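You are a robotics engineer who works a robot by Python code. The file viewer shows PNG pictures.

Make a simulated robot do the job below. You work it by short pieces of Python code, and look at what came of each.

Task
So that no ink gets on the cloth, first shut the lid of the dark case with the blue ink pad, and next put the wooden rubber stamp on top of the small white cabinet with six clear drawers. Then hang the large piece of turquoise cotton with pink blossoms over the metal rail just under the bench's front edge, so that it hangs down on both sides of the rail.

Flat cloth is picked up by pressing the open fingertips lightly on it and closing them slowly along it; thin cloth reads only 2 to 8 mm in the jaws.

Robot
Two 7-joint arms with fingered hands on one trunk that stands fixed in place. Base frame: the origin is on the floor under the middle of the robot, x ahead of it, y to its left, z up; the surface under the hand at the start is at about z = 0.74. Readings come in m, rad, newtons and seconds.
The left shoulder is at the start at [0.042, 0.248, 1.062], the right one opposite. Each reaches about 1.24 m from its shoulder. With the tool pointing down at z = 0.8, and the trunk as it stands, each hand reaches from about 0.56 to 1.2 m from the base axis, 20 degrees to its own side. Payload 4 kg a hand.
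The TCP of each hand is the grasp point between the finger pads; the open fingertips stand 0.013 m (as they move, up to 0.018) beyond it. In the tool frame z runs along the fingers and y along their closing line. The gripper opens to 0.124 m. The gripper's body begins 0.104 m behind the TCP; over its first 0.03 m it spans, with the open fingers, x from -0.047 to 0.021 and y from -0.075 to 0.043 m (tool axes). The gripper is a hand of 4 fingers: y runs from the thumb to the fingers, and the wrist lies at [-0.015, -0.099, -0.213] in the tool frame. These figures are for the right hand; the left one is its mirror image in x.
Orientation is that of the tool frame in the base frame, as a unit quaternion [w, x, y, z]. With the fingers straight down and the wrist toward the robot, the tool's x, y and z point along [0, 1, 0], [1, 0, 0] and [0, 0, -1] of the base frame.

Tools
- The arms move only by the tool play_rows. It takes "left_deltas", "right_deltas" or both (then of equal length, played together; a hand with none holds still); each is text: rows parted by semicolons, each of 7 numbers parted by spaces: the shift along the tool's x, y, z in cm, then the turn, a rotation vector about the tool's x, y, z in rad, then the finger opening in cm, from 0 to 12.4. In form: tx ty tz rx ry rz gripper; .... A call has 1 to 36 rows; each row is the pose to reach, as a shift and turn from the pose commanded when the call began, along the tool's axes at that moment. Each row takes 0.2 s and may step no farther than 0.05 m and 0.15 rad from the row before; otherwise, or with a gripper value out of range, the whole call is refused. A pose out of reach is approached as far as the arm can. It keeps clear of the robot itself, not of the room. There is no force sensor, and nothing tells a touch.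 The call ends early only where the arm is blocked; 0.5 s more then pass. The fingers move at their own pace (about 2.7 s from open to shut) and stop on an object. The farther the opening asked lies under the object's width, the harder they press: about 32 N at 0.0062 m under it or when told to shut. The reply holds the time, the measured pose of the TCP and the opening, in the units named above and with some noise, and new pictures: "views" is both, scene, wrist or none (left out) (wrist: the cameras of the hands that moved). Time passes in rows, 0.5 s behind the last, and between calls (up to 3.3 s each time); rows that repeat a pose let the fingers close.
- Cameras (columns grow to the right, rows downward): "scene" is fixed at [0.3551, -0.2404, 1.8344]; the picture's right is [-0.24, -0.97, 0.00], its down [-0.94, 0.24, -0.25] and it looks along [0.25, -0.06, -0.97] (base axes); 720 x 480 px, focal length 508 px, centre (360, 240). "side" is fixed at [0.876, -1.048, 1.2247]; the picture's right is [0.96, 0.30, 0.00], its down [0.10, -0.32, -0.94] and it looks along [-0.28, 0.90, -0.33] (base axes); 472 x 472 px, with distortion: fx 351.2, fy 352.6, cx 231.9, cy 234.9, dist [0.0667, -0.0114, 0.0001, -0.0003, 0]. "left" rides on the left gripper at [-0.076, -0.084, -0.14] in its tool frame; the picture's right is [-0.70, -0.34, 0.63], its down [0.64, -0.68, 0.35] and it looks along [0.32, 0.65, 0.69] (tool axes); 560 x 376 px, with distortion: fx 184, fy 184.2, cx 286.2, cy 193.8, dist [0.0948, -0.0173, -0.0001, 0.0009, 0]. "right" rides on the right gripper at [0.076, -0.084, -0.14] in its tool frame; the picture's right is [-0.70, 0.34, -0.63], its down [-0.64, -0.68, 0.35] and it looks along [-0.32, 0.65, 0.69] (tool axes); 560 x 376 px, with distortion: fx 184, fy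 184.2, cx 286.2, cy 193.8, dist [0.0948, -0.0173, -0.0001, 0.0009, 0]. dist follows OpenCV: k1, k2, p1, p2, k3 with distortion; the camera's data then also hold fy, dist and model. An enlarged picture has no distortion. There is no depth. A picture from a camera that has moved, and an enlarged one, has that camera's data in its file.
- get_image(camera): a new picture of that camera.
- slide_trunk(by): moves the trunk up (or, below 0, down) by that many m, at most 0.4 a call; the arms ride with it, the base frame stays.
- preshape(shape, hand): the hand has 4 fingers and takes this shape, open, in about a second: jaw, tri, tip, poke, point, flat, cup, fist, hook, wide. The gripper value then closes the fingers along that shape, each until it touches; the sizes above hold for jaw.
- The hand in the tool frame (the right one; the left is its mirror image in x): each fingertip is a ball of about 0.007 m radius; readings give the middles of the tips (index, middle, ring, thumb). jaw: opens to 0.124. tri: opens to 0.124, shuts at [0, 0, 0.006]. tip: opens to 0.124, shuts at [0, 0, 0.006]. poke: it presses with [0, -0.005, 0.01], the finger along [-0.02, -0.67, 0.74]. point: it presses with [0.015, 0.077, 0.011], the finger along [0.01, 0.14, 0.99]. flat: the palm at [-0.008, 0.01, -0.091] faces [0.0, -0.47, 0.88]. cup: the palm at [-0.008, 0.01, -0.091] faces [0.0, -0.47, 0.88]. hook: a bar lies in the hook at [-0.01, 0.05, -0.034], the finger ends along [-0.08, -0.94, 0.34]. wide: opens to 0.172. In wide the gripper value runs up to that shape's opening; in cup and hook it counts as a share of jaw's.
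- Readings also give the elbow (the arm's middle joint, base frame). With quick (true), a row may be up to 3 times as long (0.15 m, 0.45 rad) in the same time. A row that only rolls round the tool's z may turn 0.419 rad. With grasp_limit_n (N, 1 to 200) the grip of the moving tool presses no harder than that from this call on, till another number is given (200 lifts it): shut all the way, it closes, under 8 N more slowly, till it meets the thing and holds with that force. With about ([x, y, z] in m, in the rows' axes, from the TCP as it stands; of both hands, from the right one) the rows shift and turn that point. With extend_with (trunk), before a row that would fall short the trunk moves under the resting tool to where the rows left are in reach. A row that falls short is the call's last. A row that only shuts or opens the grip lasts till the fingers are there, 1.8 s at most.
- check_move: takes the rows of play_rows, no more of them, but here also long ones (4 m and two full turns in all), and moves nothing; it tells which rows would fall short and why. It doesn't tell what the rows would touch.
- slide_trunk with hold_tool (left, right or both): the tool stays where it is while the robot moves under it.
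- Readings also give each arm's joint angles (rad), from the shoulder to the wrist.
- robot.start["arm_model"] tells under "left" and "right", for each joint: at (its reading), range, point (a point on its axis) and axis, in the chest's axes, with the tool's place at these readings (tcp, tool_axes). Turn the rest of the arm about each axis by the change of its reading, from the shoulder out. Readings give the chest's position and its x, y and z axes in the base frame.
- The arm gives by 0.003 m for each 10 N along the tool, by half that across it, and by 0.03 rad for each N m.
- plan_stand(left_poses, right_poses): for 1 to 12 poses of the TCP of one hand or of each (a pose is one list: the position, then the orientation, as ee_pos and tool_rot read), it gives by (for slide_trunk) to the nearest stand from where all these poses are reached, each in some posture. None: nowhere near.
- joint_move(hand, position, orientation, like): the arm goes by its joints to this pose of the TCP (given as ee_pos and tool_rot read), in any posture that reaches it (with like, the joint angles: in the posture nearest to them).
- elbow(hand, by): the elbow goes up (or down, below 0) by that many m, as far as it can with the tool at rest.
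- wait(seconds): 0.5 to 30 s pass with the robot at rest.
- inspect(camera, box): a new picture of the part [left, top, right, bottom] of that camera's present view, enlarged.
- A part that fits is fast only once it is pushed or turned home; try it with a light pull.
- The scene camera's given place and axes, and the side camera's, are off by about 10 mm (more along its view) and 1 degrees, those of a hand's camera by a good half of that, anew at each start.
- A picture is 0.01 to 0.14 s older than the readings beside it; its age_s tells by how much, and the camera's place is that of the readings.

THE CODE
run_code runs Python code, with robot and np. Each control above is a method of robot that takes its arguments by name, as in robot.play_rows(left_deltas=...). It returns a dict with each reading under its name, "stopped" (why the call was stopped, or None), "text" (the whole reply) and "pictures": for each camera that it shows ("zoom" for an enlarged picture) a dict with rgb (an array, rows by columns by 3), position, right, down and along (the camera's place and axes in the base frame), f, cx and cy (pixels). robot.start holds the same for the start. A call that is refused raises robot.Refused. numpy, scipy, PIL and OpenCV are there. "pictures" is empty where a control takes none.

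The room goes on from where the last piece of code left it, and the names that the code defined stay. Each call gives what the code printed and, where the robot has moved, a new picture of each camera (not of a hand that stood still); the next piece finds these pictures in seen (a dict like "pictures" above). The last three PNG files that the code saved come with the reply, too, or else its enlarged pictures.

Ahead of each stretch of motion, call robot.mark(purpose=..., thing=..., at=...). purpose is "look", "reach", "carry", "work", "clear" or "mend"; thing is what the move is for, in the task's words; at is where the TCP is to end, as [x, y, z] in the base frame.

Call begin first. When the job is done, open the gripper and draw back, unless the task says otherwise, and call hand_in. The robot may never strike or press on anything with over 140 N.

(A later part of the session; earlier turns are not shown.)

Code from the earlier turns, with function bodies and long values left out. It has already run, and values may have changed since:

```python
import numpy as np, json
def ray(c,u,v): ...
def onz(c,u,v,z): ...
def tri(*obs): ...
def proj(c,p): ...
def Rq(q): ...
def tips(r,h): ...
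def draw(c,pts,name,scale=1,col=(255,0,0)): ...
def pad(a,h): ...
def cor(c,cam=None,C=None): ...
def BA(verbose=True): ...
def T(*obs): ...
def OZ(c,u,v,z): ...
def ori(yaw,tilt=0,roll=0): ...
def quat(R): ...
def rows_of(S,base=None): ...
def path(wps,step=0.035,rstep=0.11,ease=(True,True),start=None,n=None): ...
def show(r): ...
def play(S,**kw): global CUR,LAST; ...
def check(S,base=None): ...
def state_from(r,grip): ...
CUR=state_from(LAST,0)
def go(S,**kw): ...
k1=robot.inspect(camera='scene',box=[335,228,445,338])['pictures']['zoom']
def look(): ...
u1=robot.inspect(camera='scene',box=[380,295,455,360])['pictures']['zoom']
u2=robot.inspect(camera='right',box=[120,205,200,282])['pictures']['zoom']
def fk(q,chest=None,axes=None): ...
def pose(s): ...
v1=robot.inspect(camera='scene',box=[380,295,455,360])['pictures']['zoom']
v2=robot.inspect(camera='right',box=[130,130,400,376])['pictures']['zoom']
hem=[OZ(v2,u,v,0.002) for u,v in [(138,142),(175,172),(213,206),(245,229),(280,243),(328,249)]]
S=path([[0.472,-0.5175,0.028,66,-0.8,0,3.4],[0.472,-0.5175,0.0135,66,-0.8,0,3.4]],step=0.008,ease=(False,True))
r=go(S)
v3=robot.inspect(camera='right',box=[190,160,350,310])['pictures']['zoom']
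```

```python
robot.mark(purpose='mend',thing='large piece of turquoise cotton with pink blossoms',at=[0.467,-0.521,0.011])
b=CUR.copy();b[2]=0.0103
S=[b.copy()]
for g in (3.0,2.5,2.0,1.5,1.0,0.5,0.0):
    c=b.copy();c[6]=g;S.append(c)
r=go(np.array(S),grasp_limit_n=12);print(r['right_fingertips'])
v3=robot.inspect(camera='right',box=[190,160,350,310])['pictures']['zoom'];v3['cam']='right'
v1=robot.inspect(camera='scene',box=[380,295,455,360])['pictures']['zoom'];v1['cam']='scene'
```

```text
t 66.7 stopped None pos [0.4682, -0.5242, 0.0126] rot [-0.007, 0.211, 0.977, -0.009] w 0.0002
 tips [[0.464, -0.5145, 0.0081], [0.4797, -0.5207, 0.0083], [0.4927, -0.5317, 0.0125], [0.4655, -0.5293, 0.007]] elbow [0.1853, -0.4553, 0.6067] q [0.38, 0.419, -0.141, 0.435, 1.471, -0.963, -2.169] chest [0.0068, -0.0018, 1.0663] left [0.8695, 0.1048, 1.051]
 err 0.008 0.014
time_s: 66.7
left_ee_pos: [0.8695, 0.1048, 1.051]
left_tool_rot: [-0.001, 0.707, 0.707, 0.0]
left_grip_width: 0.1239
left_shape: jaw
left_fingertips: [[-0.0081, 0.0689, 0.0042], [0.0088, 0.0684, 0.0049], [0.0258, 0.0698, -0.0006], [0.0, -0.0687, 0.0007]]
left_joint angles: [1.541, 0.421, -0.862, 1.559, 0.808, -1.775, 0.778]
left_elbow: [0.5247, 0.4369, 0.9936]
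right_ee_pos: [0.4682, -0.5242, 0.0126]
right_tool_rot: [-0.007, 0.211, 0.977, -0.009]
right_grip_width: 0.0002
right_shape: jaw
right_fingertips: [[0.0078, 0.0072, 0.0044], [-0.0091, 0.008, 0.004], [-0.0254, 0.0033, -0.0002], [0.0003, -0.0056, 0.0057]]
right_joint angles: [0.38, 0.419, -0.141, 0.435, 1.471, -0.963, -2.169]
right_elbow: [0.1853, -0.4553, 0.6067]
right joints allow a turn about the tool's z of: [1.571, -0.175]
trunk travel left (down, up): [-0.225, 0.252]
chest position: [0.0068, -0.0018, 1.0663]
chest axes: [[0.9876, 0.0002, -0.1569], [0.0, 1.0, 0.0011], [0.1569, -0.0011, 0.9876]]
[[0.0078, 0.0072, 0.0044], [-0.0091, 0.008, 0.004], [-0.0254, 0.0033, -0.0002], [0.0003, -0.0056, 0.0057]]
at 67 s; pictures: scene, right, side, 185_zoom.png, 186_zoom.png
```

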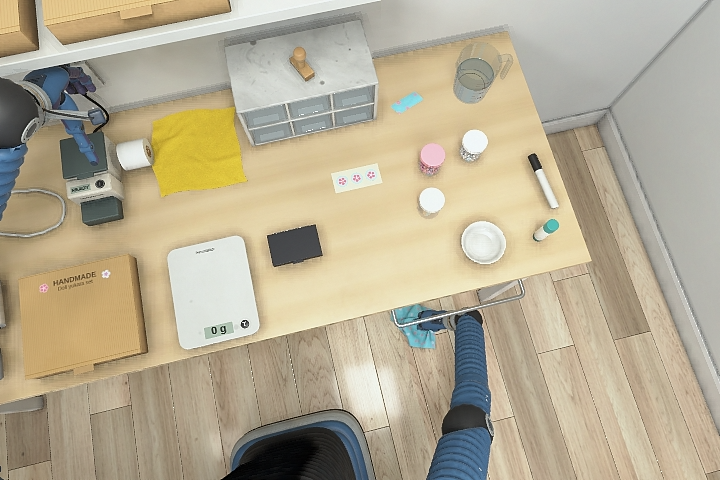

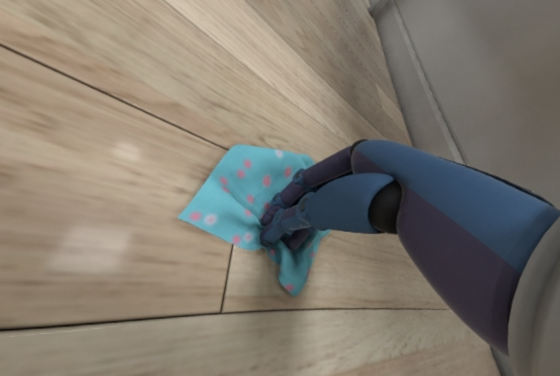

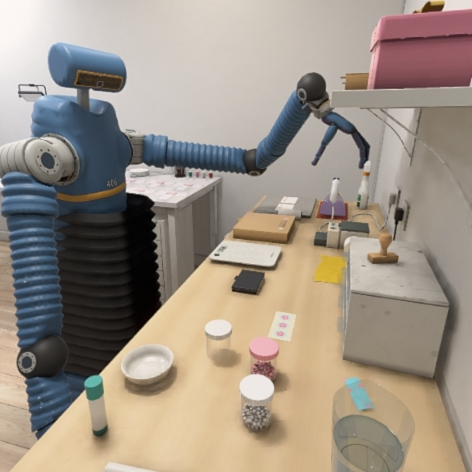

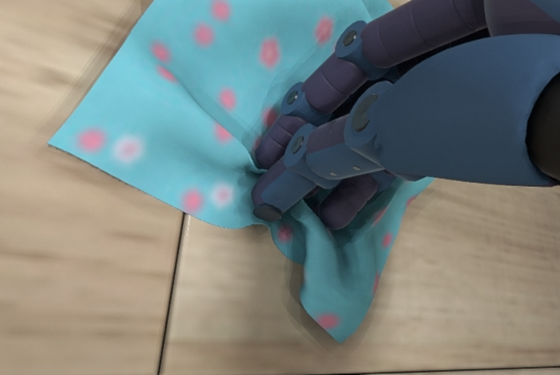

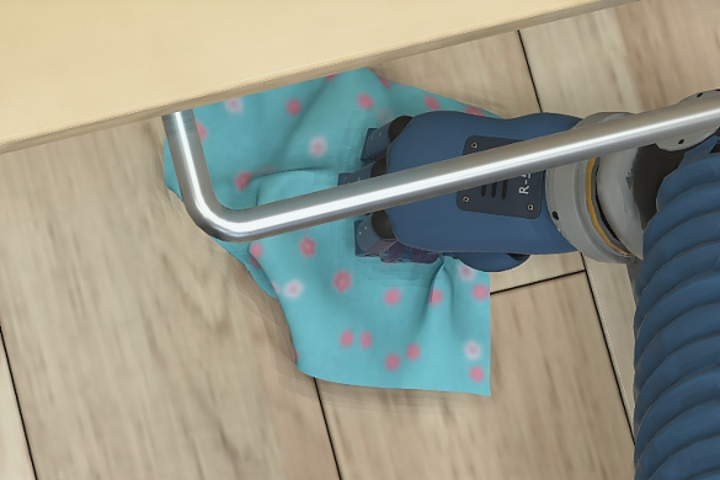

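```python
robot.mark(purpose='mend',thing='large piece of turquoise cotton with pink blossoms',at=[0.36,-0.55,0.32])
S=path([[0.466,-0.519,0.07,66,-0.5,0,0],[0.42,-0.533,0.19,64,0,0,0],[0.36,-0.55,0.32,58,0,0,0]],step=0.028);print(len(S))
r=go(S);print(r['right_fingertips'])
w1=robot.inspect(camera='scene',box=[400,310,520,400])['pictures']['zoom'];w1['cam']='scene'
w2=robot.inspect(camera='right',box=[130,150,370,360])['pictures']['zoom'];w2['cam']='right'
```

```text
15
t 70.7 stopped None pos [0.3559, -0.5537, 0.3235] rot [-0.002, 0.276, 0.961, -0.001] w 0.0002
 tips [[0.3539, -0.5444, 0.3189], [0.3663, -0.553, 0.3192], [0.3778, -0.5657, 0.3241], [0.3543, -0.5591, 0.3177]] elbow [-0.123, -0.6225, 0.7366] q [-0.415, 0.787, 0.141, 1.719, 1.466, -0.948, -1.335] chest [0.0052, -0.0034, 1.0663] left [0.8695, 0.1045, 1.051]
 err 0.0065 0.005
time_s: 70.7
left_ee_pos: [0.8695, 0.1045, 1.051]
left_tool_rot: [-0.001, 0.707, 0.707, 0.0]
left_grip_width: 0.1239
left_shape: jaw
left_fingertips: [[-0.0081, 0.0689, 0.0042], [0.0088, 0.0684, 0.0049], [0.0258, 0.0698, -0.0006], [0.0, -0.0687, 0.0007]]
left_joint angles: [1.541, 0.421, -0.86, 1.555, 0.808, -1.773, 0.777]
left_elbow: [0.5215, 0.4335, 0.9944]
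right_ee_pos: [0.3559, -0.5537, 0.3235]
right_tool_rot: [-0.002, 0.276, 0.961, -0.001]
right_grip_width: 0.0002
right_shape: jaw
right_fingertips: [[0.0066, 0.0068, 0.0046], [-0.0085, 0.0061, 0.0043], [-0.0249, 0.0014, -0.0007], [-0.0015, -0.0054, 0.0058]]
right_joint angles: [-0.415, 0.787, 0.141, 1.719, 1.466, -0.948, -1.335]
right_elbow: [-0.123, -0.6225, 0.7366]
right joints allow a turn about the tool's z of: [1.571, -2.618]
trunk travel left (down, up): [-0.225, 0.252]
chest position: [0.0052, -0.0034, 1.0663]
chest axes: [[0.9877, 0.0003, -0.1563], [0.0, 1.0, 0.0024], [0.1563, -0.0024, 0.9877]]
[[0.0066, 0.0068, 0.0046], [-0.0085, 0.0061, 0.0043], [-0.0249, 0.0014, -0.0007], [-0.0015, -0.0054, 0.0058]]
at 72 s; pictures: scene, right, side, 190_zoom.png, 191_zoom.png
```

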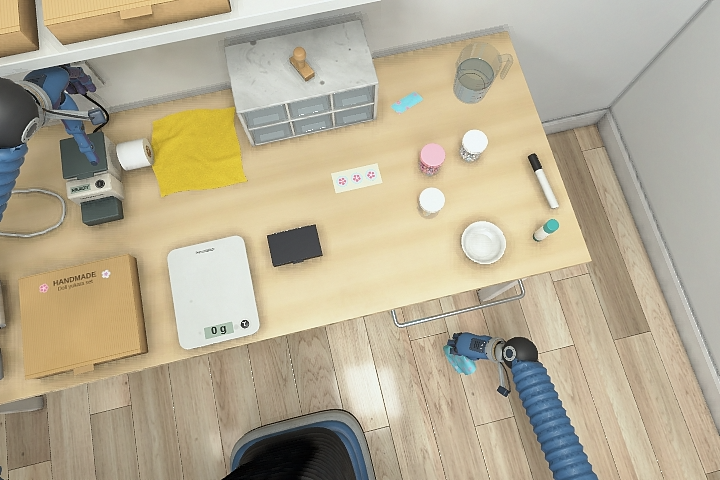

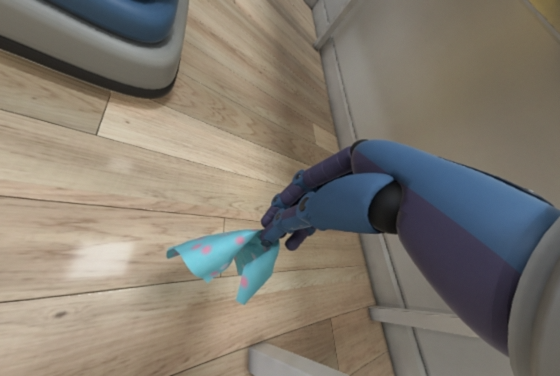

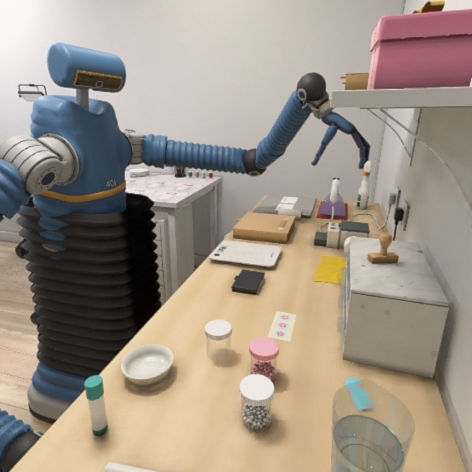

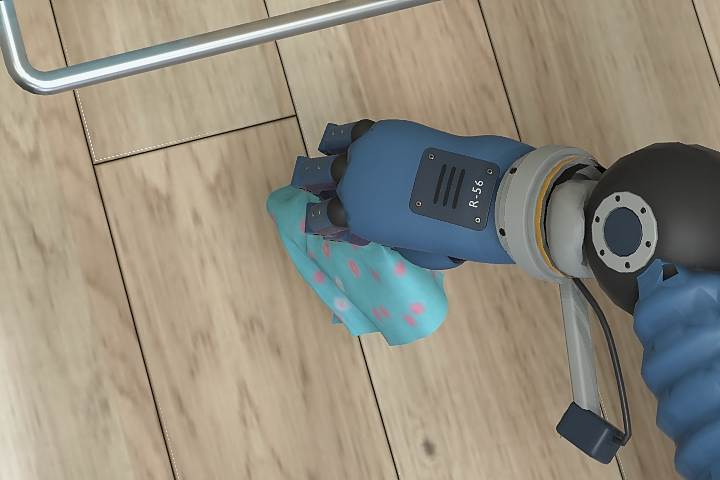

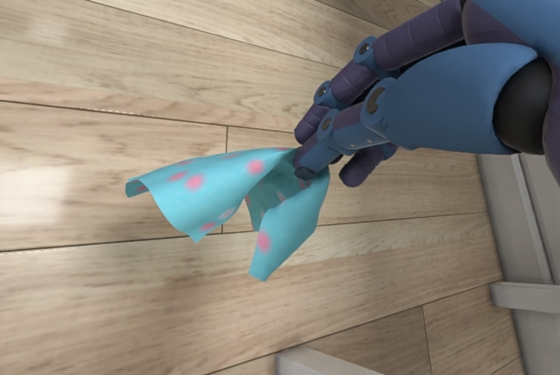

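```python
robot.mark(purpose='mend',thing='large piece of turquoise cotton with pink blossoms',at=[0.435,-0.53,0.92])
S=path([[0.338,-0.572,0.50,50,0,0,0],[0.342,-0.588,0.72,40,0,0,0],[0.375,-0.578,0.875,20,0,0,0],[0.435,-0.53,0.92,0,0,0,0]],step=0.035);print(len(S))
r=go(S);print(r['right_fingertips'])
def look(sb=[50,260,190,400],cb=[405,255,535,365]):
    a=robot.inspect(camera='scene',box=cb)['pictures']['zoom'];a['cam']='scene'
    b=robot.inspect(camera='side',box=sb)['pictures']['zoom'];b['cam']='side'
    c=robot.inspect(camera='right',box=[130,170,350,340])['pictures']['zoom'];c['cam']='right'
    draw(cor(a),[],'la.png',scale=1);draw(cor(b),[],'lb.png',scale=2);draw(cor(c),[],'lc.png',scale=2)
    return a,b,c
p1,p2,p3=look(sb=[40,250,180,390])
```

```text
22
t 78.7 stopped None pos [0.433, -0.5276, 0.9221] rot [-0.002, 0.71, 0.704, -0.003] w 0.0002
 tips [[0.4393, -0.5201, 0.917], [0.439, -0.5362, 0.9178], [0.433, -0.553, 0.922], [0.4275, -0.5291, 0.9163]] elbow [-0.061, -0.75, 0.9638] q [-0.745, 1.227, 1.25, 2.428, 1.332, -1.393, 0.539] chest [0.0054, -0.0038, 1.0667] left [0.8695, 0.1047, 1.051]
 err 0.0038 0.011
[[0.0076, 0.0063, 0.005], [-0.0085, 0.0061, 0.0043], [-0.0254, 0.0002, 0.0001], [-0.0015, -0.0054, 0.0058]]
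at 80 s; pictures: scene, right, side, la.png, lb.png, lc.png
```

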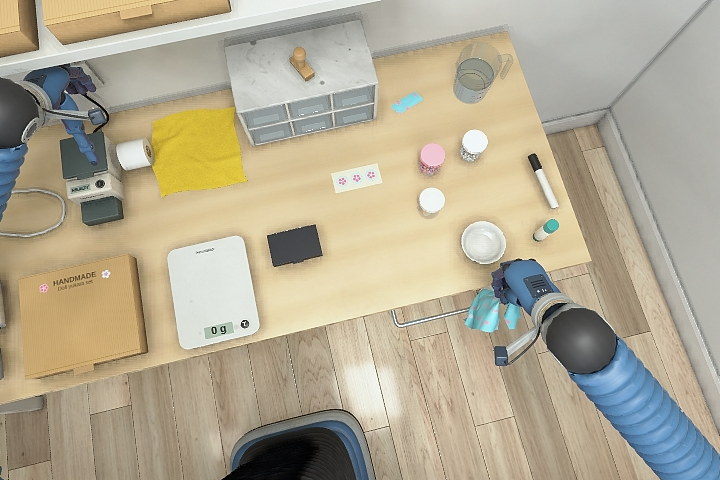

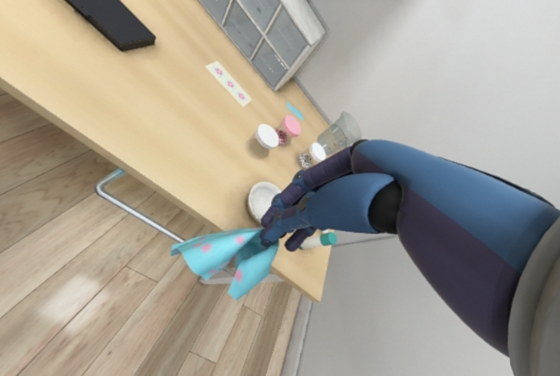

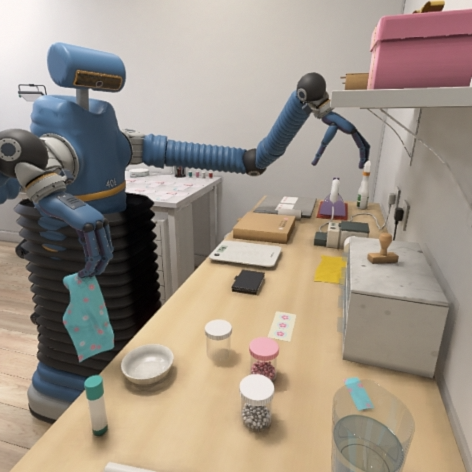

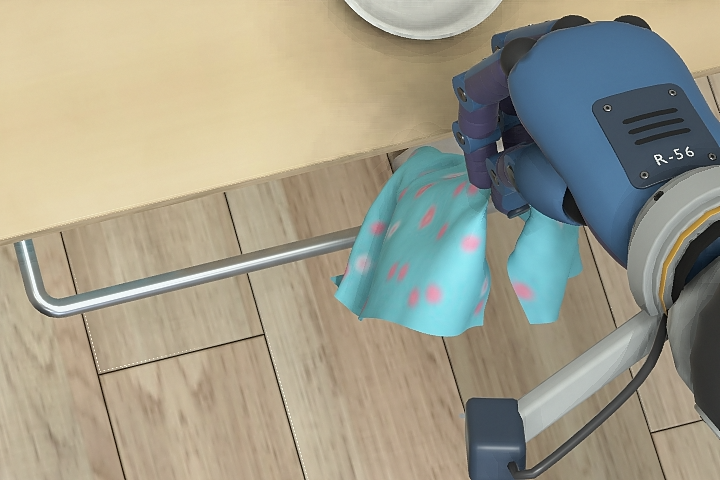

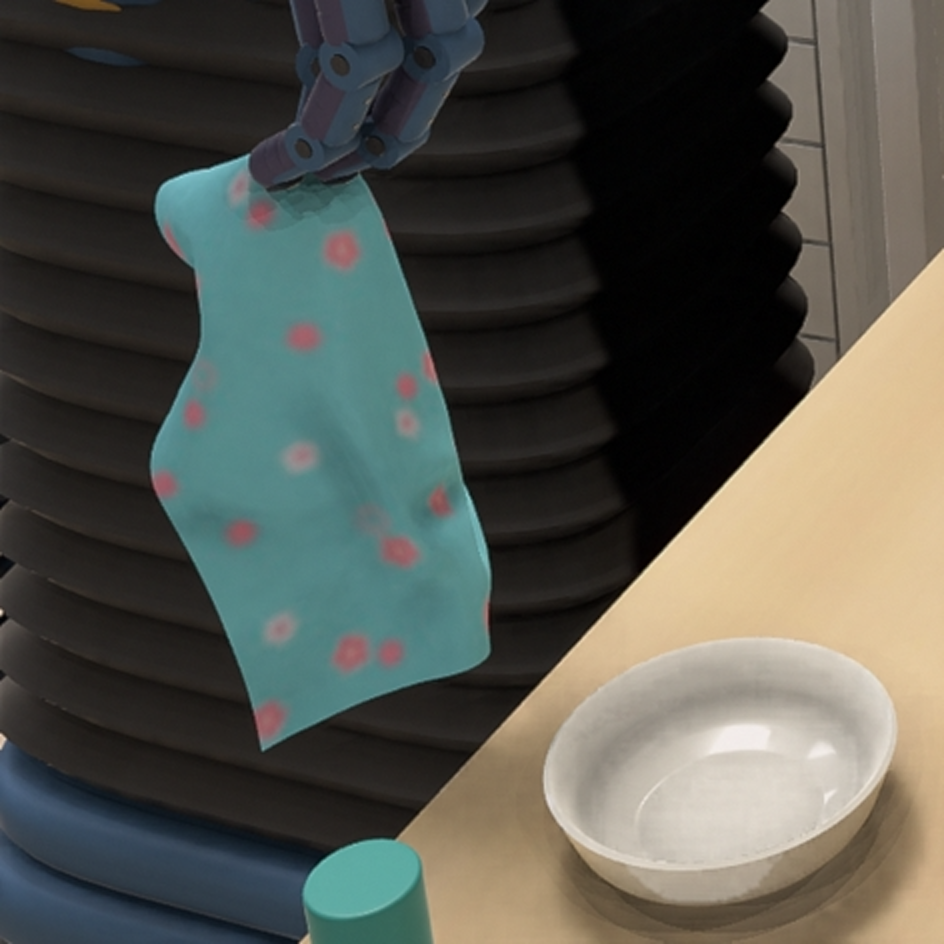

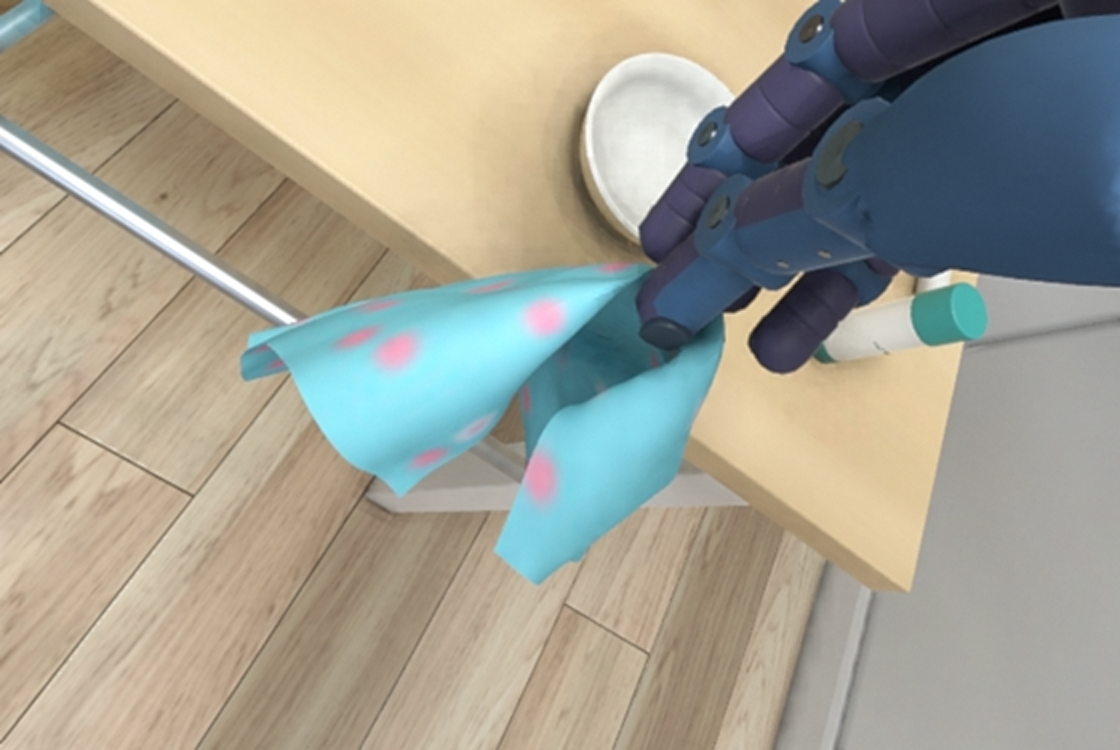

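```python
far=[OZ(k1,u,v,0.7415) for u,v in [(189,87),(240,88),(290,78),(340,68),(400,61),(450,56),(491,51)]]
far=np.array(far)[:,:2];c0=far.mean(0);ax=np.array([-0.9935,0.114]);lat=np.array([0.114,0.9935])
FL={'whiteA':(275,246),'pinkB':(308,312),'bigC':(348,347),'bigD':(417,286),'whiteE':(349,226),'bigF':(387,242),'pinkG':(232,295),'pairH1':(475,281),'pairH2':(476,304),'pinkI':(433,339),'pairJ':(391,338),'whiteK':(430,219),'whiteL':(435,196),'edgeR':(505,228),'edgeL':(198,259),'pinkM':(225,215),'bigN':(299,165),'bigO':(353,166),'bigP':(257,363)}
SM={}
for n,(u,v) in FL.items():
    p=OZ(k1,u,v,0.7415)[:2]-c0;SM[n]=(round(p@ax,4),round(p@lat,4))
print(SM)
bigC=OZ(u2,578/2,391/2,0.002);pI=OZ(u2,470/2,463/2,0.002);H2=OZ(u2,390/2,477/2,0.002)
hemu=np.array([OZ(u2,u/2,v/2,0.002) for u,v in [(422,662),(500,620),(570,586),(640,548),(700,497),(750,443),(798,391)]])
for n,p in (('bigC',bigC),('pinkI',pI),('pairH2',H2)):
    dd=np.linspace(0,6,200);hh=np.array([np.interp(dd,range(7),hemu[:,i]) for i in range(2)]).T
    print(n,'to hem',np.linalg.norm(hh-p[:2],axis=1).min().round(4),'total',(SM[n][0]+np.linalg.norm(hh-p[:2],axis=1).min()).round(4))
print('spine hem',T((p1,425,147),(p2,489/2,660/2)))
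print('L low corner',T((p1,334,280),(p3,243/2,378/2)))
print('top corner L',T((p1,482,325),(p3,401/2,496/2)),'top corner R',T((p1,530,323),(p3,497/2,553/2)))
print('pinkI',T((p1,470,243),(p3,546/2,317/2)))
o,d=ray(cor(p2),262/2,750/2);print('R low corner along y',[(o+d*(y-o[1])/d[1]).round(3).tolist() for y in(-0.55,-0.57,-0.59)])
o,d=ray(cor(p2),341/2,250/2);print('bigC along y',[(o+d*(y-o[1])/d[1]).round(3).tolist() for y in(-0.53,-0.54,-0.55)])
```

```text
{'whiteA': (np.float64(0.0857), np.float64(0.0459)), 'pinkB': (np.float64(0.1203), np.float64(0.0339)), 'bigC': (np.float64(0.1398), np.float64(0.0166)), 'bigD': (np.float64(0.1141), np.float64(-0.0214)), 'whiteE': (np.float64(0.0801), np.float64(0.008)), 'bigF': (np.float64(0.0905), np.float64(-0.0097)), 'pinkG': (np.float64(0.1074), np.float64(0.0702)), 'pairH1': (np.float64(0.1151), np.float64(-0.0503)), 'pairH2': (np.float64(0.1265), np.float64(-0.049)), 'pinkI': (np.float64(0.141), np.float64(-0.0254)), 'pairJ': (np.float64(0.138), np.float64(-0.0049)), 'whiteK': (np.float64(0.0815), np.float64(-0.0327)), 'whiteL': (np.float64(0.0702), np.float64(-0.0368)), 'edgeR': (np.float64(0.0906), np.float64(-0.0691)), 'edgeL': (np.float64(0.0874), np.float64(0.0846)), 'pinkM': (np.float64(0.067), np.float64(0.0686)), 'bigN': (np.float64(0.0463), np.float64(0.0287)), 'bigO': (np.float64(0.0501), np.float64(0.0018)), 'bigP': (np.float64(0.1422), np.float64(0.062))}
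bigC to hem 0.0631 total 0.2029
pinkI to hem 0.0587 total 0.1997
pairH2 to hem 0.0663 total 0.1928
spine hem (array([ 0.4741, -0.5439,  0.7595]), [0.0007, 0.0007])
L low corner (array([ 0.4217, -0.4929,  0.6987]), [0.005, 0.005])
top corner L (array([ 0.3822, -0.5113,  0.8791]), [0.0002, 0.0002]) top corner R (array([ 0.3777, -0.5231,  0.9068]), [0.0, 0.0])
pinkI (array([ 0.4148, -0.5077,  0.9109]), [0.0001, 0.0001])
R low corner along y [[0.39, -0.55, 0.711], [0.41, -0.57, 0.732], [0.429, -0.59, 0.752]]
bigC along y [[0.432, -0.53, 0.885], [0.441, -0.54, 0.891], [0.45, -0.55, 0.898]]
at 80 s; pictures: none, as the robot has not moved
```

```python
robot.mark(purpose='mend',thing='large piece of turquoise cotton with pink blossoms',at=[0.568,-0.495,0.825])
S=path([[0.432,-0.515,0.888,6,0,0,0],[0.447,-0.503,0.871,8,-2,0,0],[0.505,-0.496,0.864,8,-10,0,0],[0.568,-0.495,0.825,6,-22,0,0]],step=0.015);print(len(S))
r=go(S);print(r['right_fingertips'])
p1,p2,p3=look(sb=[80,270,200,390],cb=[405,245,535,345])
```

```text
16
t 85.5 stopped None pos [0.567, -0.4952, 0.8278] rot [-0.126, 0.657, 0.729, -0.146] w 0.0002
 tips [[0.5701, -0.4873, 0.8207], [0.5719, -0.5033, 0.8216], [0.5698, -0.5204, 0.8278], [0.56, -0.4975, 0.8245]] elbow [0.1457, -0.7565, 1.1081] q [-0.838, 1.724, 0.944, 2.072, 1.477, -1.267, 0.546] chest [0.0077, -0.0035, 1.0679] left [0.8694, 0.1048, 1.0511]
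 err 0.003 0.009
[[0.0076, 0.0063, 0.005], [-0.0085, 0.0061, 0.0043], [-0.0254, 0.0002, 0.0001], [-0.0015, -0.0054, 0.0058]]
at 87 s; pictures: scene, right, side, la.png, lb.png, lc.png
```

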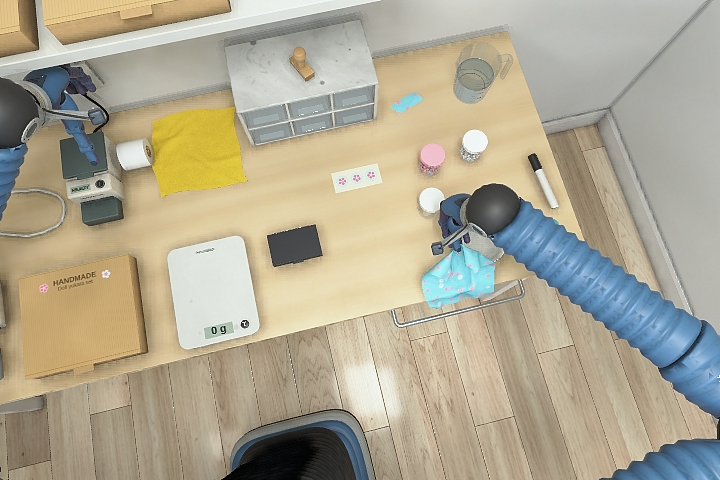

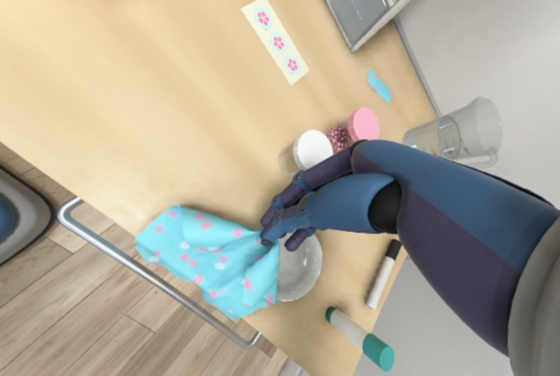

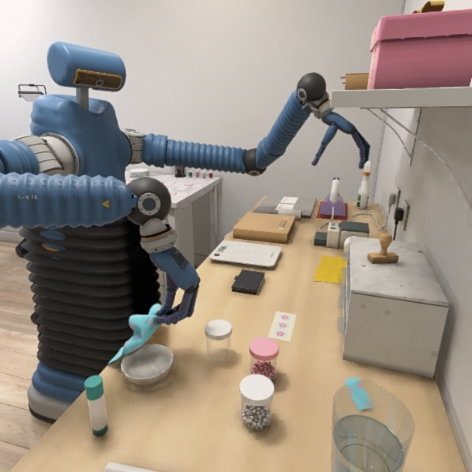

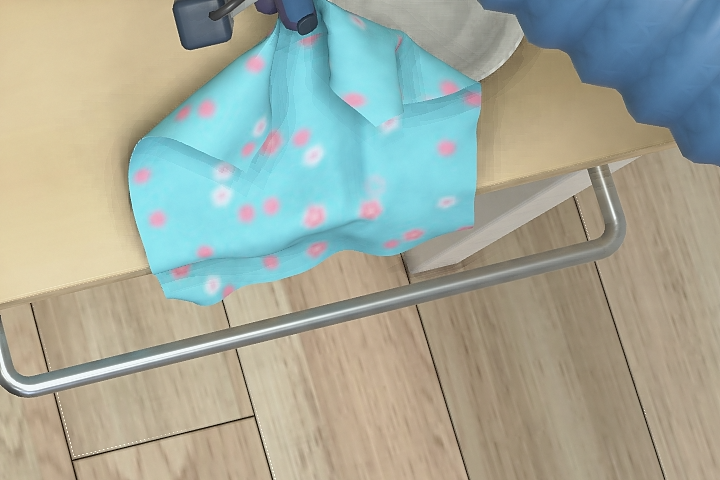

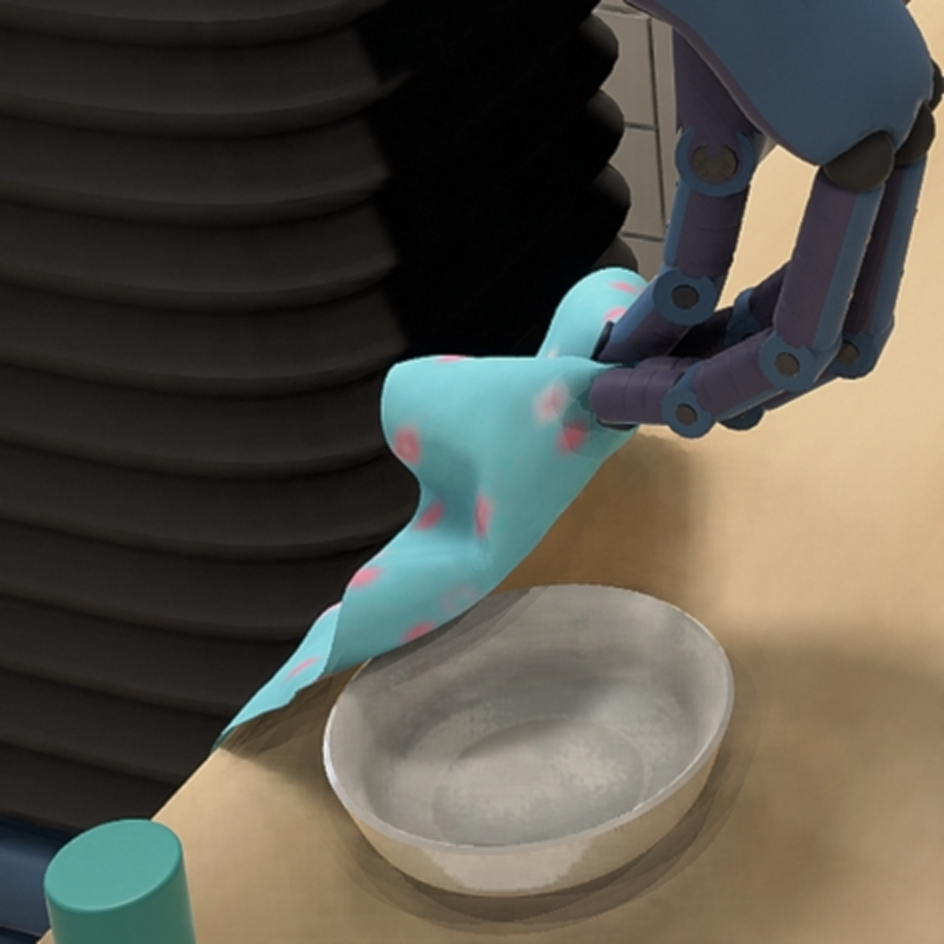

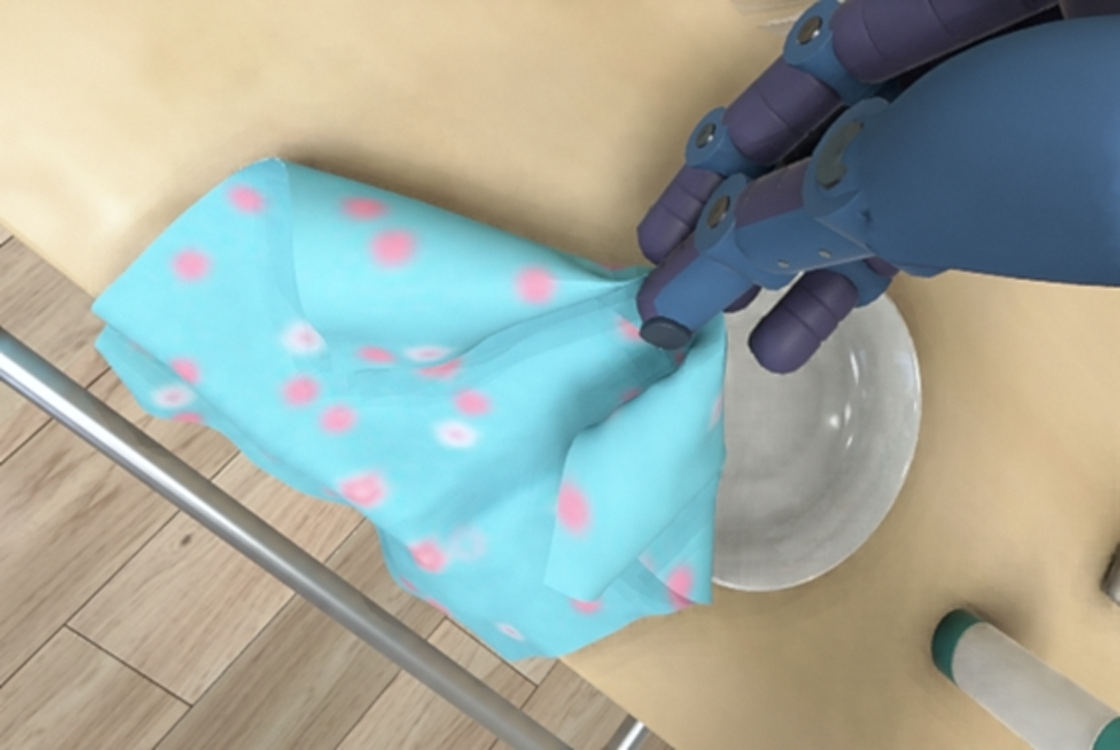

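```python
y=-0.508
feed=[[0.53,-0.497,0.822,4,-15,0,0],[0.498,-0.50,0.803,2,-7,0,0],[0.465,-0.504,0.779,0,0,0,0],[0.436,y,0.759,0,3,0,0]]
S=path(feed,step=0.011,rstep=0.06);print(len(S))
rest=np.array([[0.40,y,0.735,0,8,0,0],[0.382,y,0.70,0,18,0,0],[0.385,y,0.665,0,32,0,0],[0.405,y,0.64,0,50,0,0],[0.42,y,0.632,0,60,0,0],[0.37,y-0.03,0.62,10,60,0,3]])
t=robot.check_move(right_deltas=rows_of(np.vstack([S,rest])))['text'];print(t)
robot.mark(purpose='carry',thing='large piece of turquoise cotton with pink blossoms',at=[0.436,y,0.759])
r=go(S);print(r['right_fingertips'])
p1,p2,p3=look(sb=[30,290,170,430],cb=[405,270,535,365])
```

```text
17
right hand would fall short: row 18, 19, 20 (row 18: joint 4 at its end (1 is at the shoulder); short by 0.007 m and 0.017 rad; another posture of the arm reaches the last pose; with extend_with the robot looks for a place from which the rows are in reach)
right fingertips at the last pose, as now bent (base frame): [[0.374, -0.53, 0.626], [0.376, -0.547, 0.626], [0.373, -0.563, 0.623], [0.371, -0.539, 0.616]]
t 95.8 stopped None pos [0.4354, -0.5068, 0.7604] rot [0.018, 0.708, 0.706, 0.014] w 0.0002
 tips [[0.4419, -0.4992, 0.7556], [0.4417, -0.5153, 0.7564], [0.4355, -0.5322, 0.7605], [0.4303, -0.5083, 0.7544]] elbow [-0.1069, -0.7271, 0.9283] q [-0.799, 1.124, 0.869, 2.47, 0.93, -1.098, 0.599] chest [0.0065, -0.0025, 1.067] left [0.8695, 0.1046, 1.051]
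 err 0.0019 0.01
[[0.0076, 0.0063, 0.005], [-0.0085, 0.0061, 0.0043], [-0.0254, 0.0002, 0.0001], [-0.0015, -0.0054, 0.0058]]
at 97 s; pictures: scene, right, side, la.png, lb.png, lc.png
```

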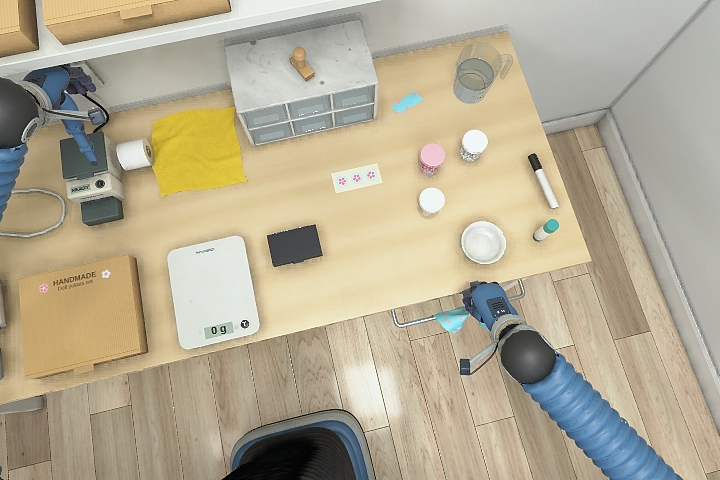

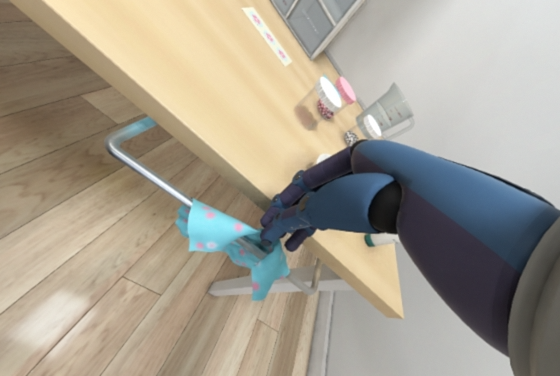

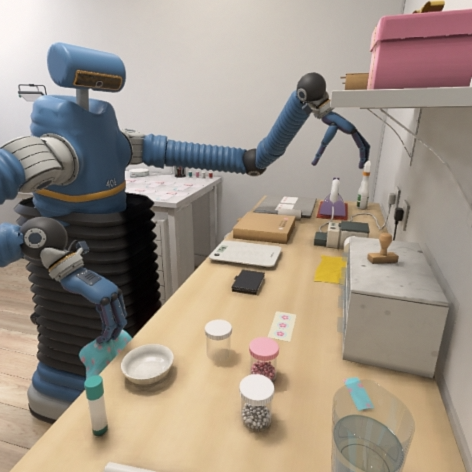

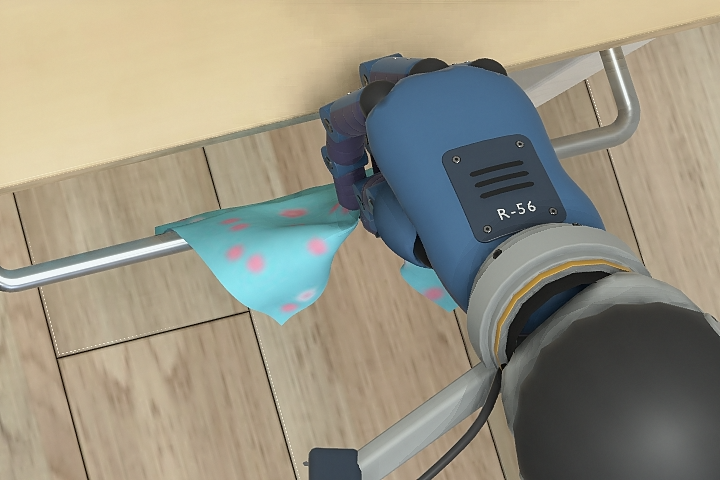

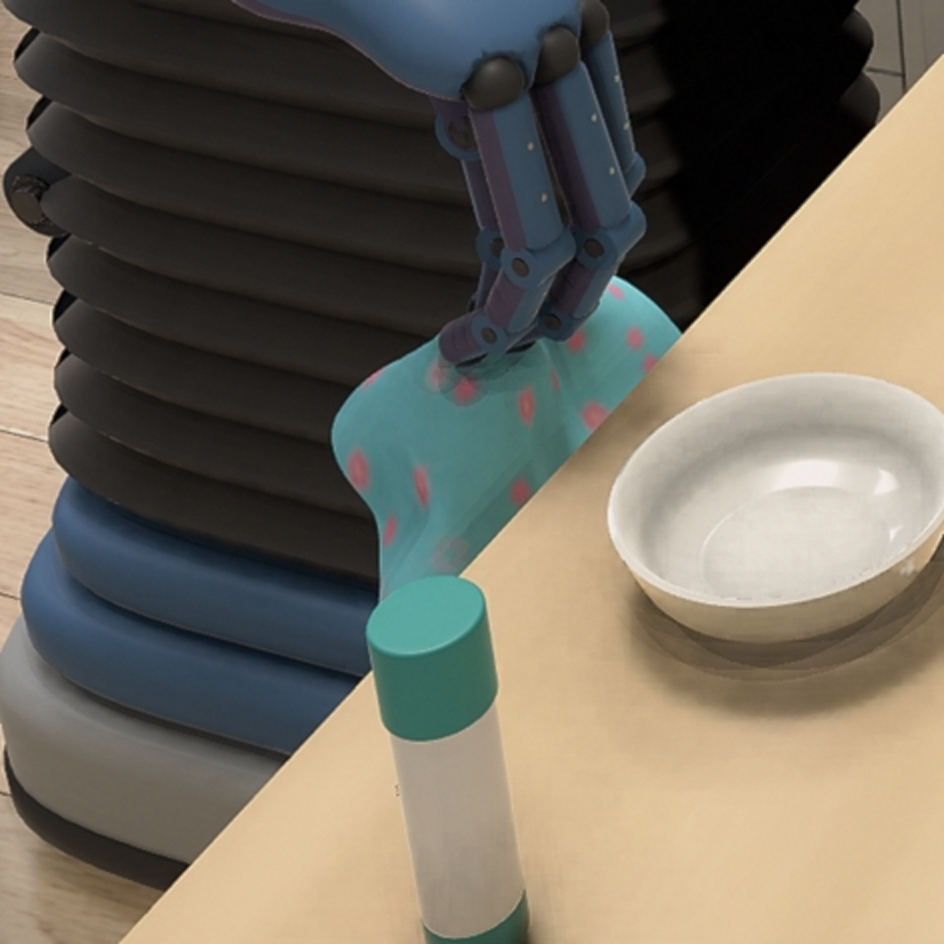

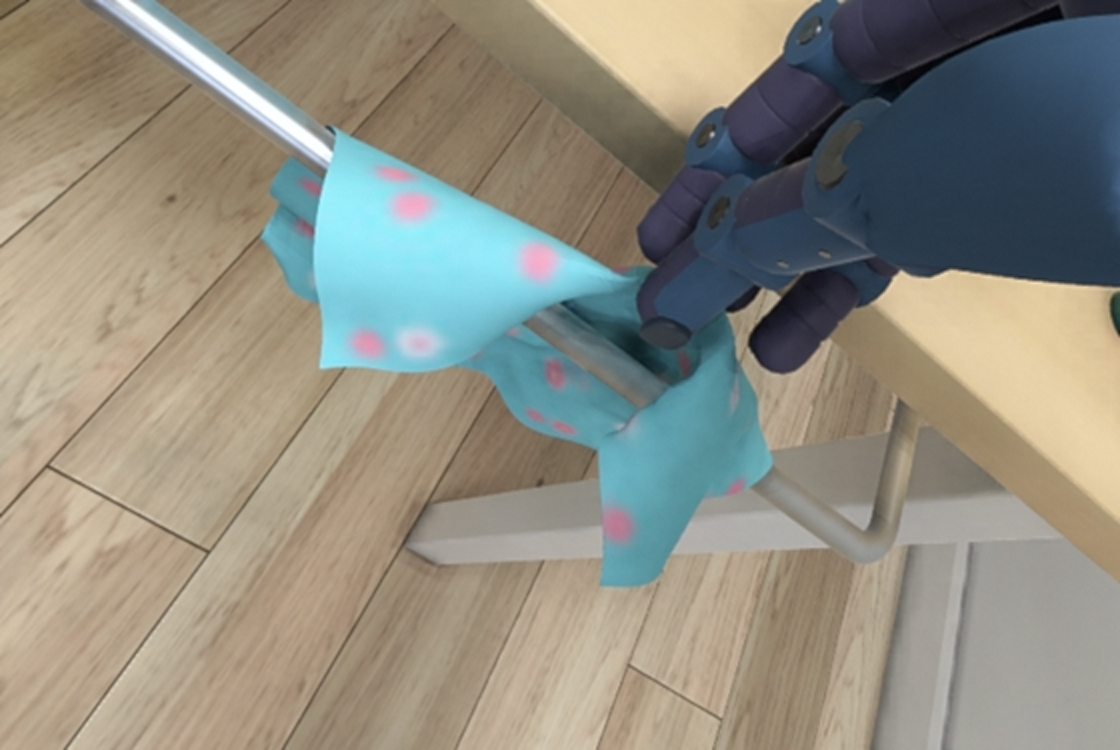

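```python
S=path([[0.408,-0.512,0.741,2,0,0,0],[0.387,-0.515,0.711,3,0,0,0],[0.383,-0.516,0.68,3,9,0,0],[0.396,-0.514,0.654,2,29,0,0],[0.412,-0.511,0.640,0,50,0,0]],step=0.012,rstep=0.09);print(len(S))
robot.mark(purpose='carry',thing='large piece of turquoise cotton with pink blossoms',at=[0.412,-0.511,0.64])
r=go(S)
if r is not None:
    print(r['right_fingertips'])
    a=robot.inspect(camera='scene',box=[420,285,510,350])['pictures']['zoom'];a['cam']='scene'
    c=robot.inspect(camera='right',box=[150,110,380,340])['pictures']['zoom'];c['cam']='right'
    p1,p3=a,c
    draw(cor(a),[],'la.png',scale=1.5);draw(cor(c),[],'lc.png',scale=2)
```

```text
20
t 102.9 stopped None pos [0.4095, -0.5114, 0.6427] rot [0.299, 0.642, 0.641, 0.295] w 0.0002
 tips [[0.4174, -0.5038, 0.6442], [0.4167, -0.5199, 0.6446], [0.4096, -0.5368, 0.6429], [0.4104, -0.5129, 0.6348]] elbow [-0.2952, -0.4969, 0.7586] q [-0.756, 0.473, 0.492, 2.313, 0.585, -0.012, 0.079] chest [0.0049, -0.002, 1.0682] left [0.8694, 0.1047, 1.051]
 err 0.0037 0.008
[[0.0076, 0.0063, 0.005], [-0.0085, 0.0061, 0.0043], [-0.0254, 0.0002, 0.0001], [-0.0015, -0.0054, 0.0058]]
at 104 s; pictures: scene, right, side, la.png, lc.png
```

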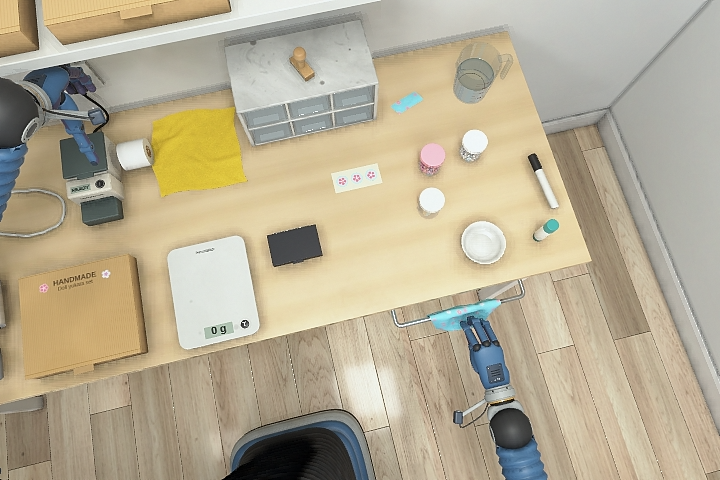

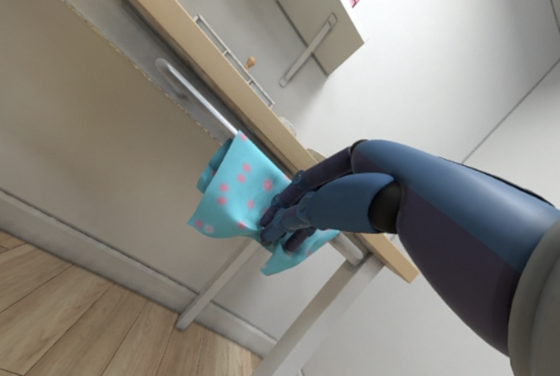

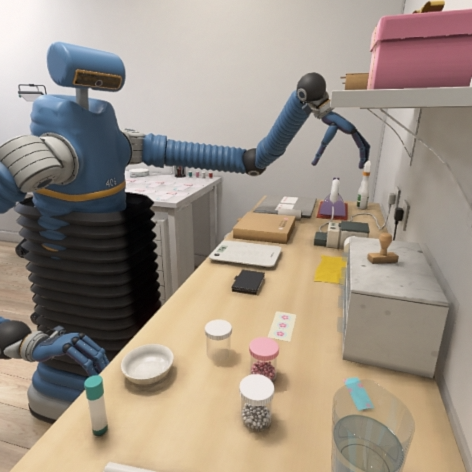

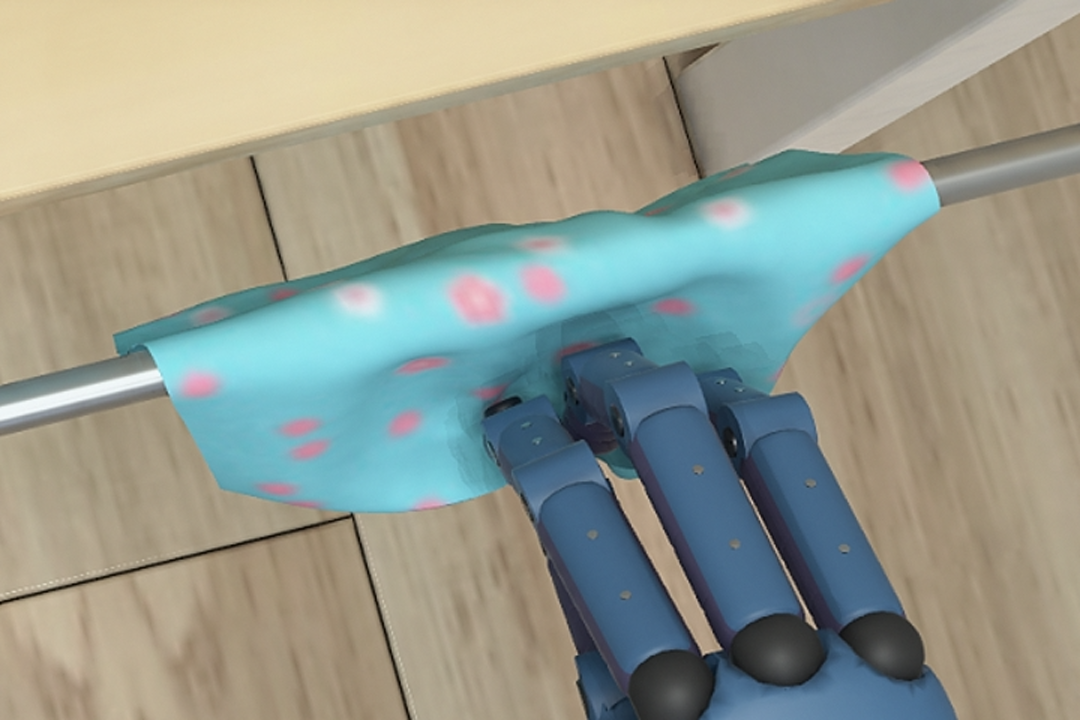

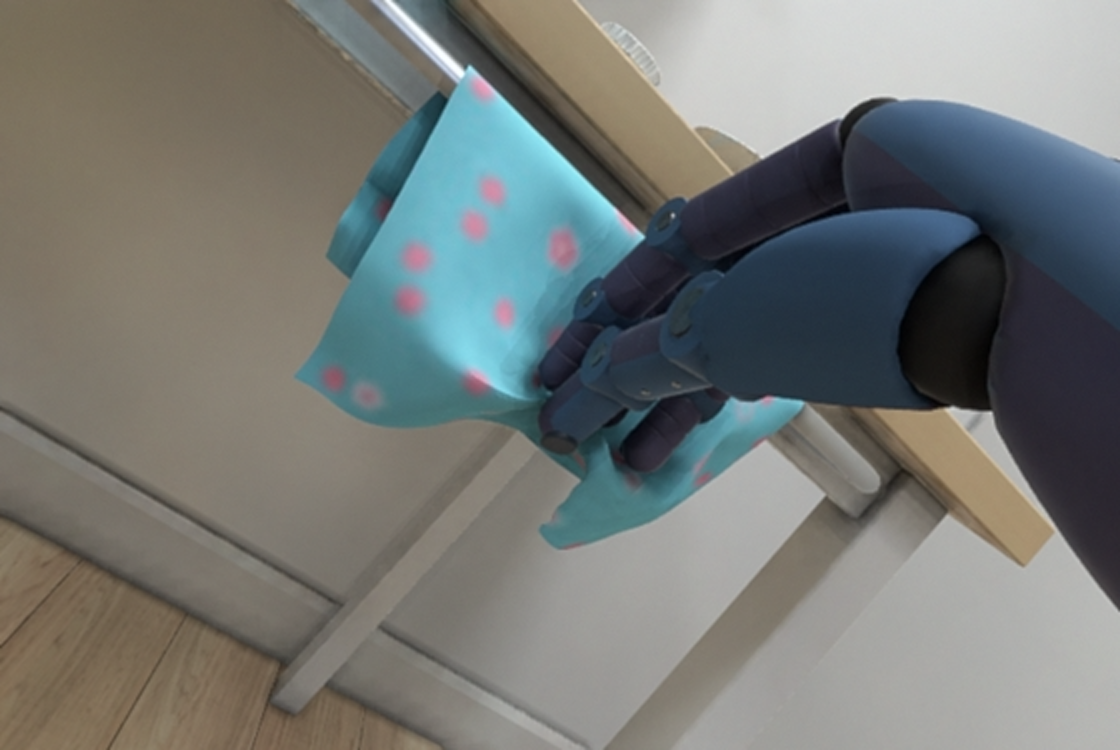

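```python
def apex(c,marks,z=0.689):
    for n,(u,v) in marks.items():
        p=OZ(c,u/1.5,v/1.5,z);print(n,'s',SM[n][0],'at',p,'-> s on top approx',round(SM[n][0]+(p[0]-0.4445),4))
apex(p1,{'whiteK':(356,297),'bigF':(478,300),'whiteA':(725,212),'edgeL':(907,174),'edgeR':(199,384),'whiteE':(540,244)})
print('rail centre',OZ(p1,100/1.5,388/1.5,0.68),OZ(p1,1000/1.5,165/1.5,0.68))
print('bigD',T((p1,422/1.5,365/1.5),(p3,563/2,247/2)),'H1',T((p1,300/1.5,427/1.5),(p3,492/2,190/2)),'edgeR',T((p1,199/1.5,384/1.5),(p3,482/2,88/2)))
def onx(c,u,v,x):
    o,d=ray(cor(c),u,v);return (o+d*(x-o[0])/d[0]).round(4)
print('rail z',onx(p3,400/2,18/2,0.4445),'cloth top',onx(p3,470/2,66/2,0.4445),onx(p3,600/2,195/2,0.4445))
print('back corner',[onx(p3,327/2,257/2,x) for x in (0.44,0.455)],'front corner',[onx(p3,296/2,376/2,x) for x in (0.41,0.425)])
```

```text
whiteK s 0.0815 at [ 0.45   -0.4691  0.689 ] -> s on top approx 0.087
bigF s 0.0905 at [ 0.4436 -0.493   0.689 ] -> s on top approx 0.0896
whiteA s 0.0857 at [ 0.449  -0.5469  0.689 ] -> s on top approx 0.0902
edgeL s 0.0874 at [ 0.4477 -0.5853  0.689 ] -> s on top approx 0.0906
edgeR s 0.0906 at [ 0.4406 -0.4334  0.689 ] -> s on top approx 0.0867
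whiteE s 0.0801 at [ 0.4515 -0.5084  0.689 ] -> s on top approx 0.0871
rail centre [ 0.4451 -0.4151  0.68  ] [ 0.4457 -0.6071  0.68  ]
bigD (array([ 0.4346, -0.4824,  0.6718]), [0.0006, 0.0006]) H1 (array([ 0.4286, -0.455 ,  0.67  ]), [0.0007, 0.0007]) edgeR (array([ 0.4405, -0.434 ,  0.6899]), [0.0008, 0.0008])
rail z [ 0.4445 -0.4063  0.6884] cloth top [ 0.4445 -0.4281  0.6926] [ 0.4445 -0.4825  0.6923]
back corner [array([ 0.44  , -0.4357,  0.6243]), array([ 0.455 , -0.4351,  0.6207])] front corner [array([ 0.41  , -0.4504,  0.6038]), array([ 0.425 , -0.4511,  0.5977])]
at 104 s; pictures: none, as the robot has not moved
```

```python
robot.mark(purpose='carry',thing='large piece of turquoise cotton with pink blossoms',at=[0.415,-0.511,0.652])
S=np.array([[0.413,-0.511,0.644,0,51,0,0],[0.414,-0.511,0.649,0,52,0,0],[0.415,-0.511,0.652,0,53,0,0]])
r=go(S)
def look2():
    a=robot.inspect(camera='scene',box=[420,285,510,350])['pictures']['zoom'];a['cam']='scene'
    c=robot.inspect(camera='right',box=[150,110,380,340])['pictures']['zoom'];c['cam']='right'
    draw(cor(a),[],'la.png',scale=1.5);draw(cor(c),[],'lc.png',scale=2)
    return a,c
p1,p3=look2()
```

```text
t 106.3 stopped None pos [0.4141, -0.5112, 0.6543] rot [0.317, 0.634, 0.634, 0.31] w 0.0002
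 tips [[0.4219, -0.5036, 0.6562], [0.4214, -0.5203, 0.6564], [0.4142, -0.5366, 0.6546], [0.4154, -0.5128, 0.6465]] elbow [-0.2967, -0.4981, 0.7541] q [-0.75, 0.469, 0.492, 2.311, 0.579, 0.038, 0.077] chest [0.0049, -0.002, 1.0682] left [0.8695, 0.1048, 1.051]
 err 0.0025 0.012
at 108 s; pictures: scene, right, side, la.png, lc.png
```

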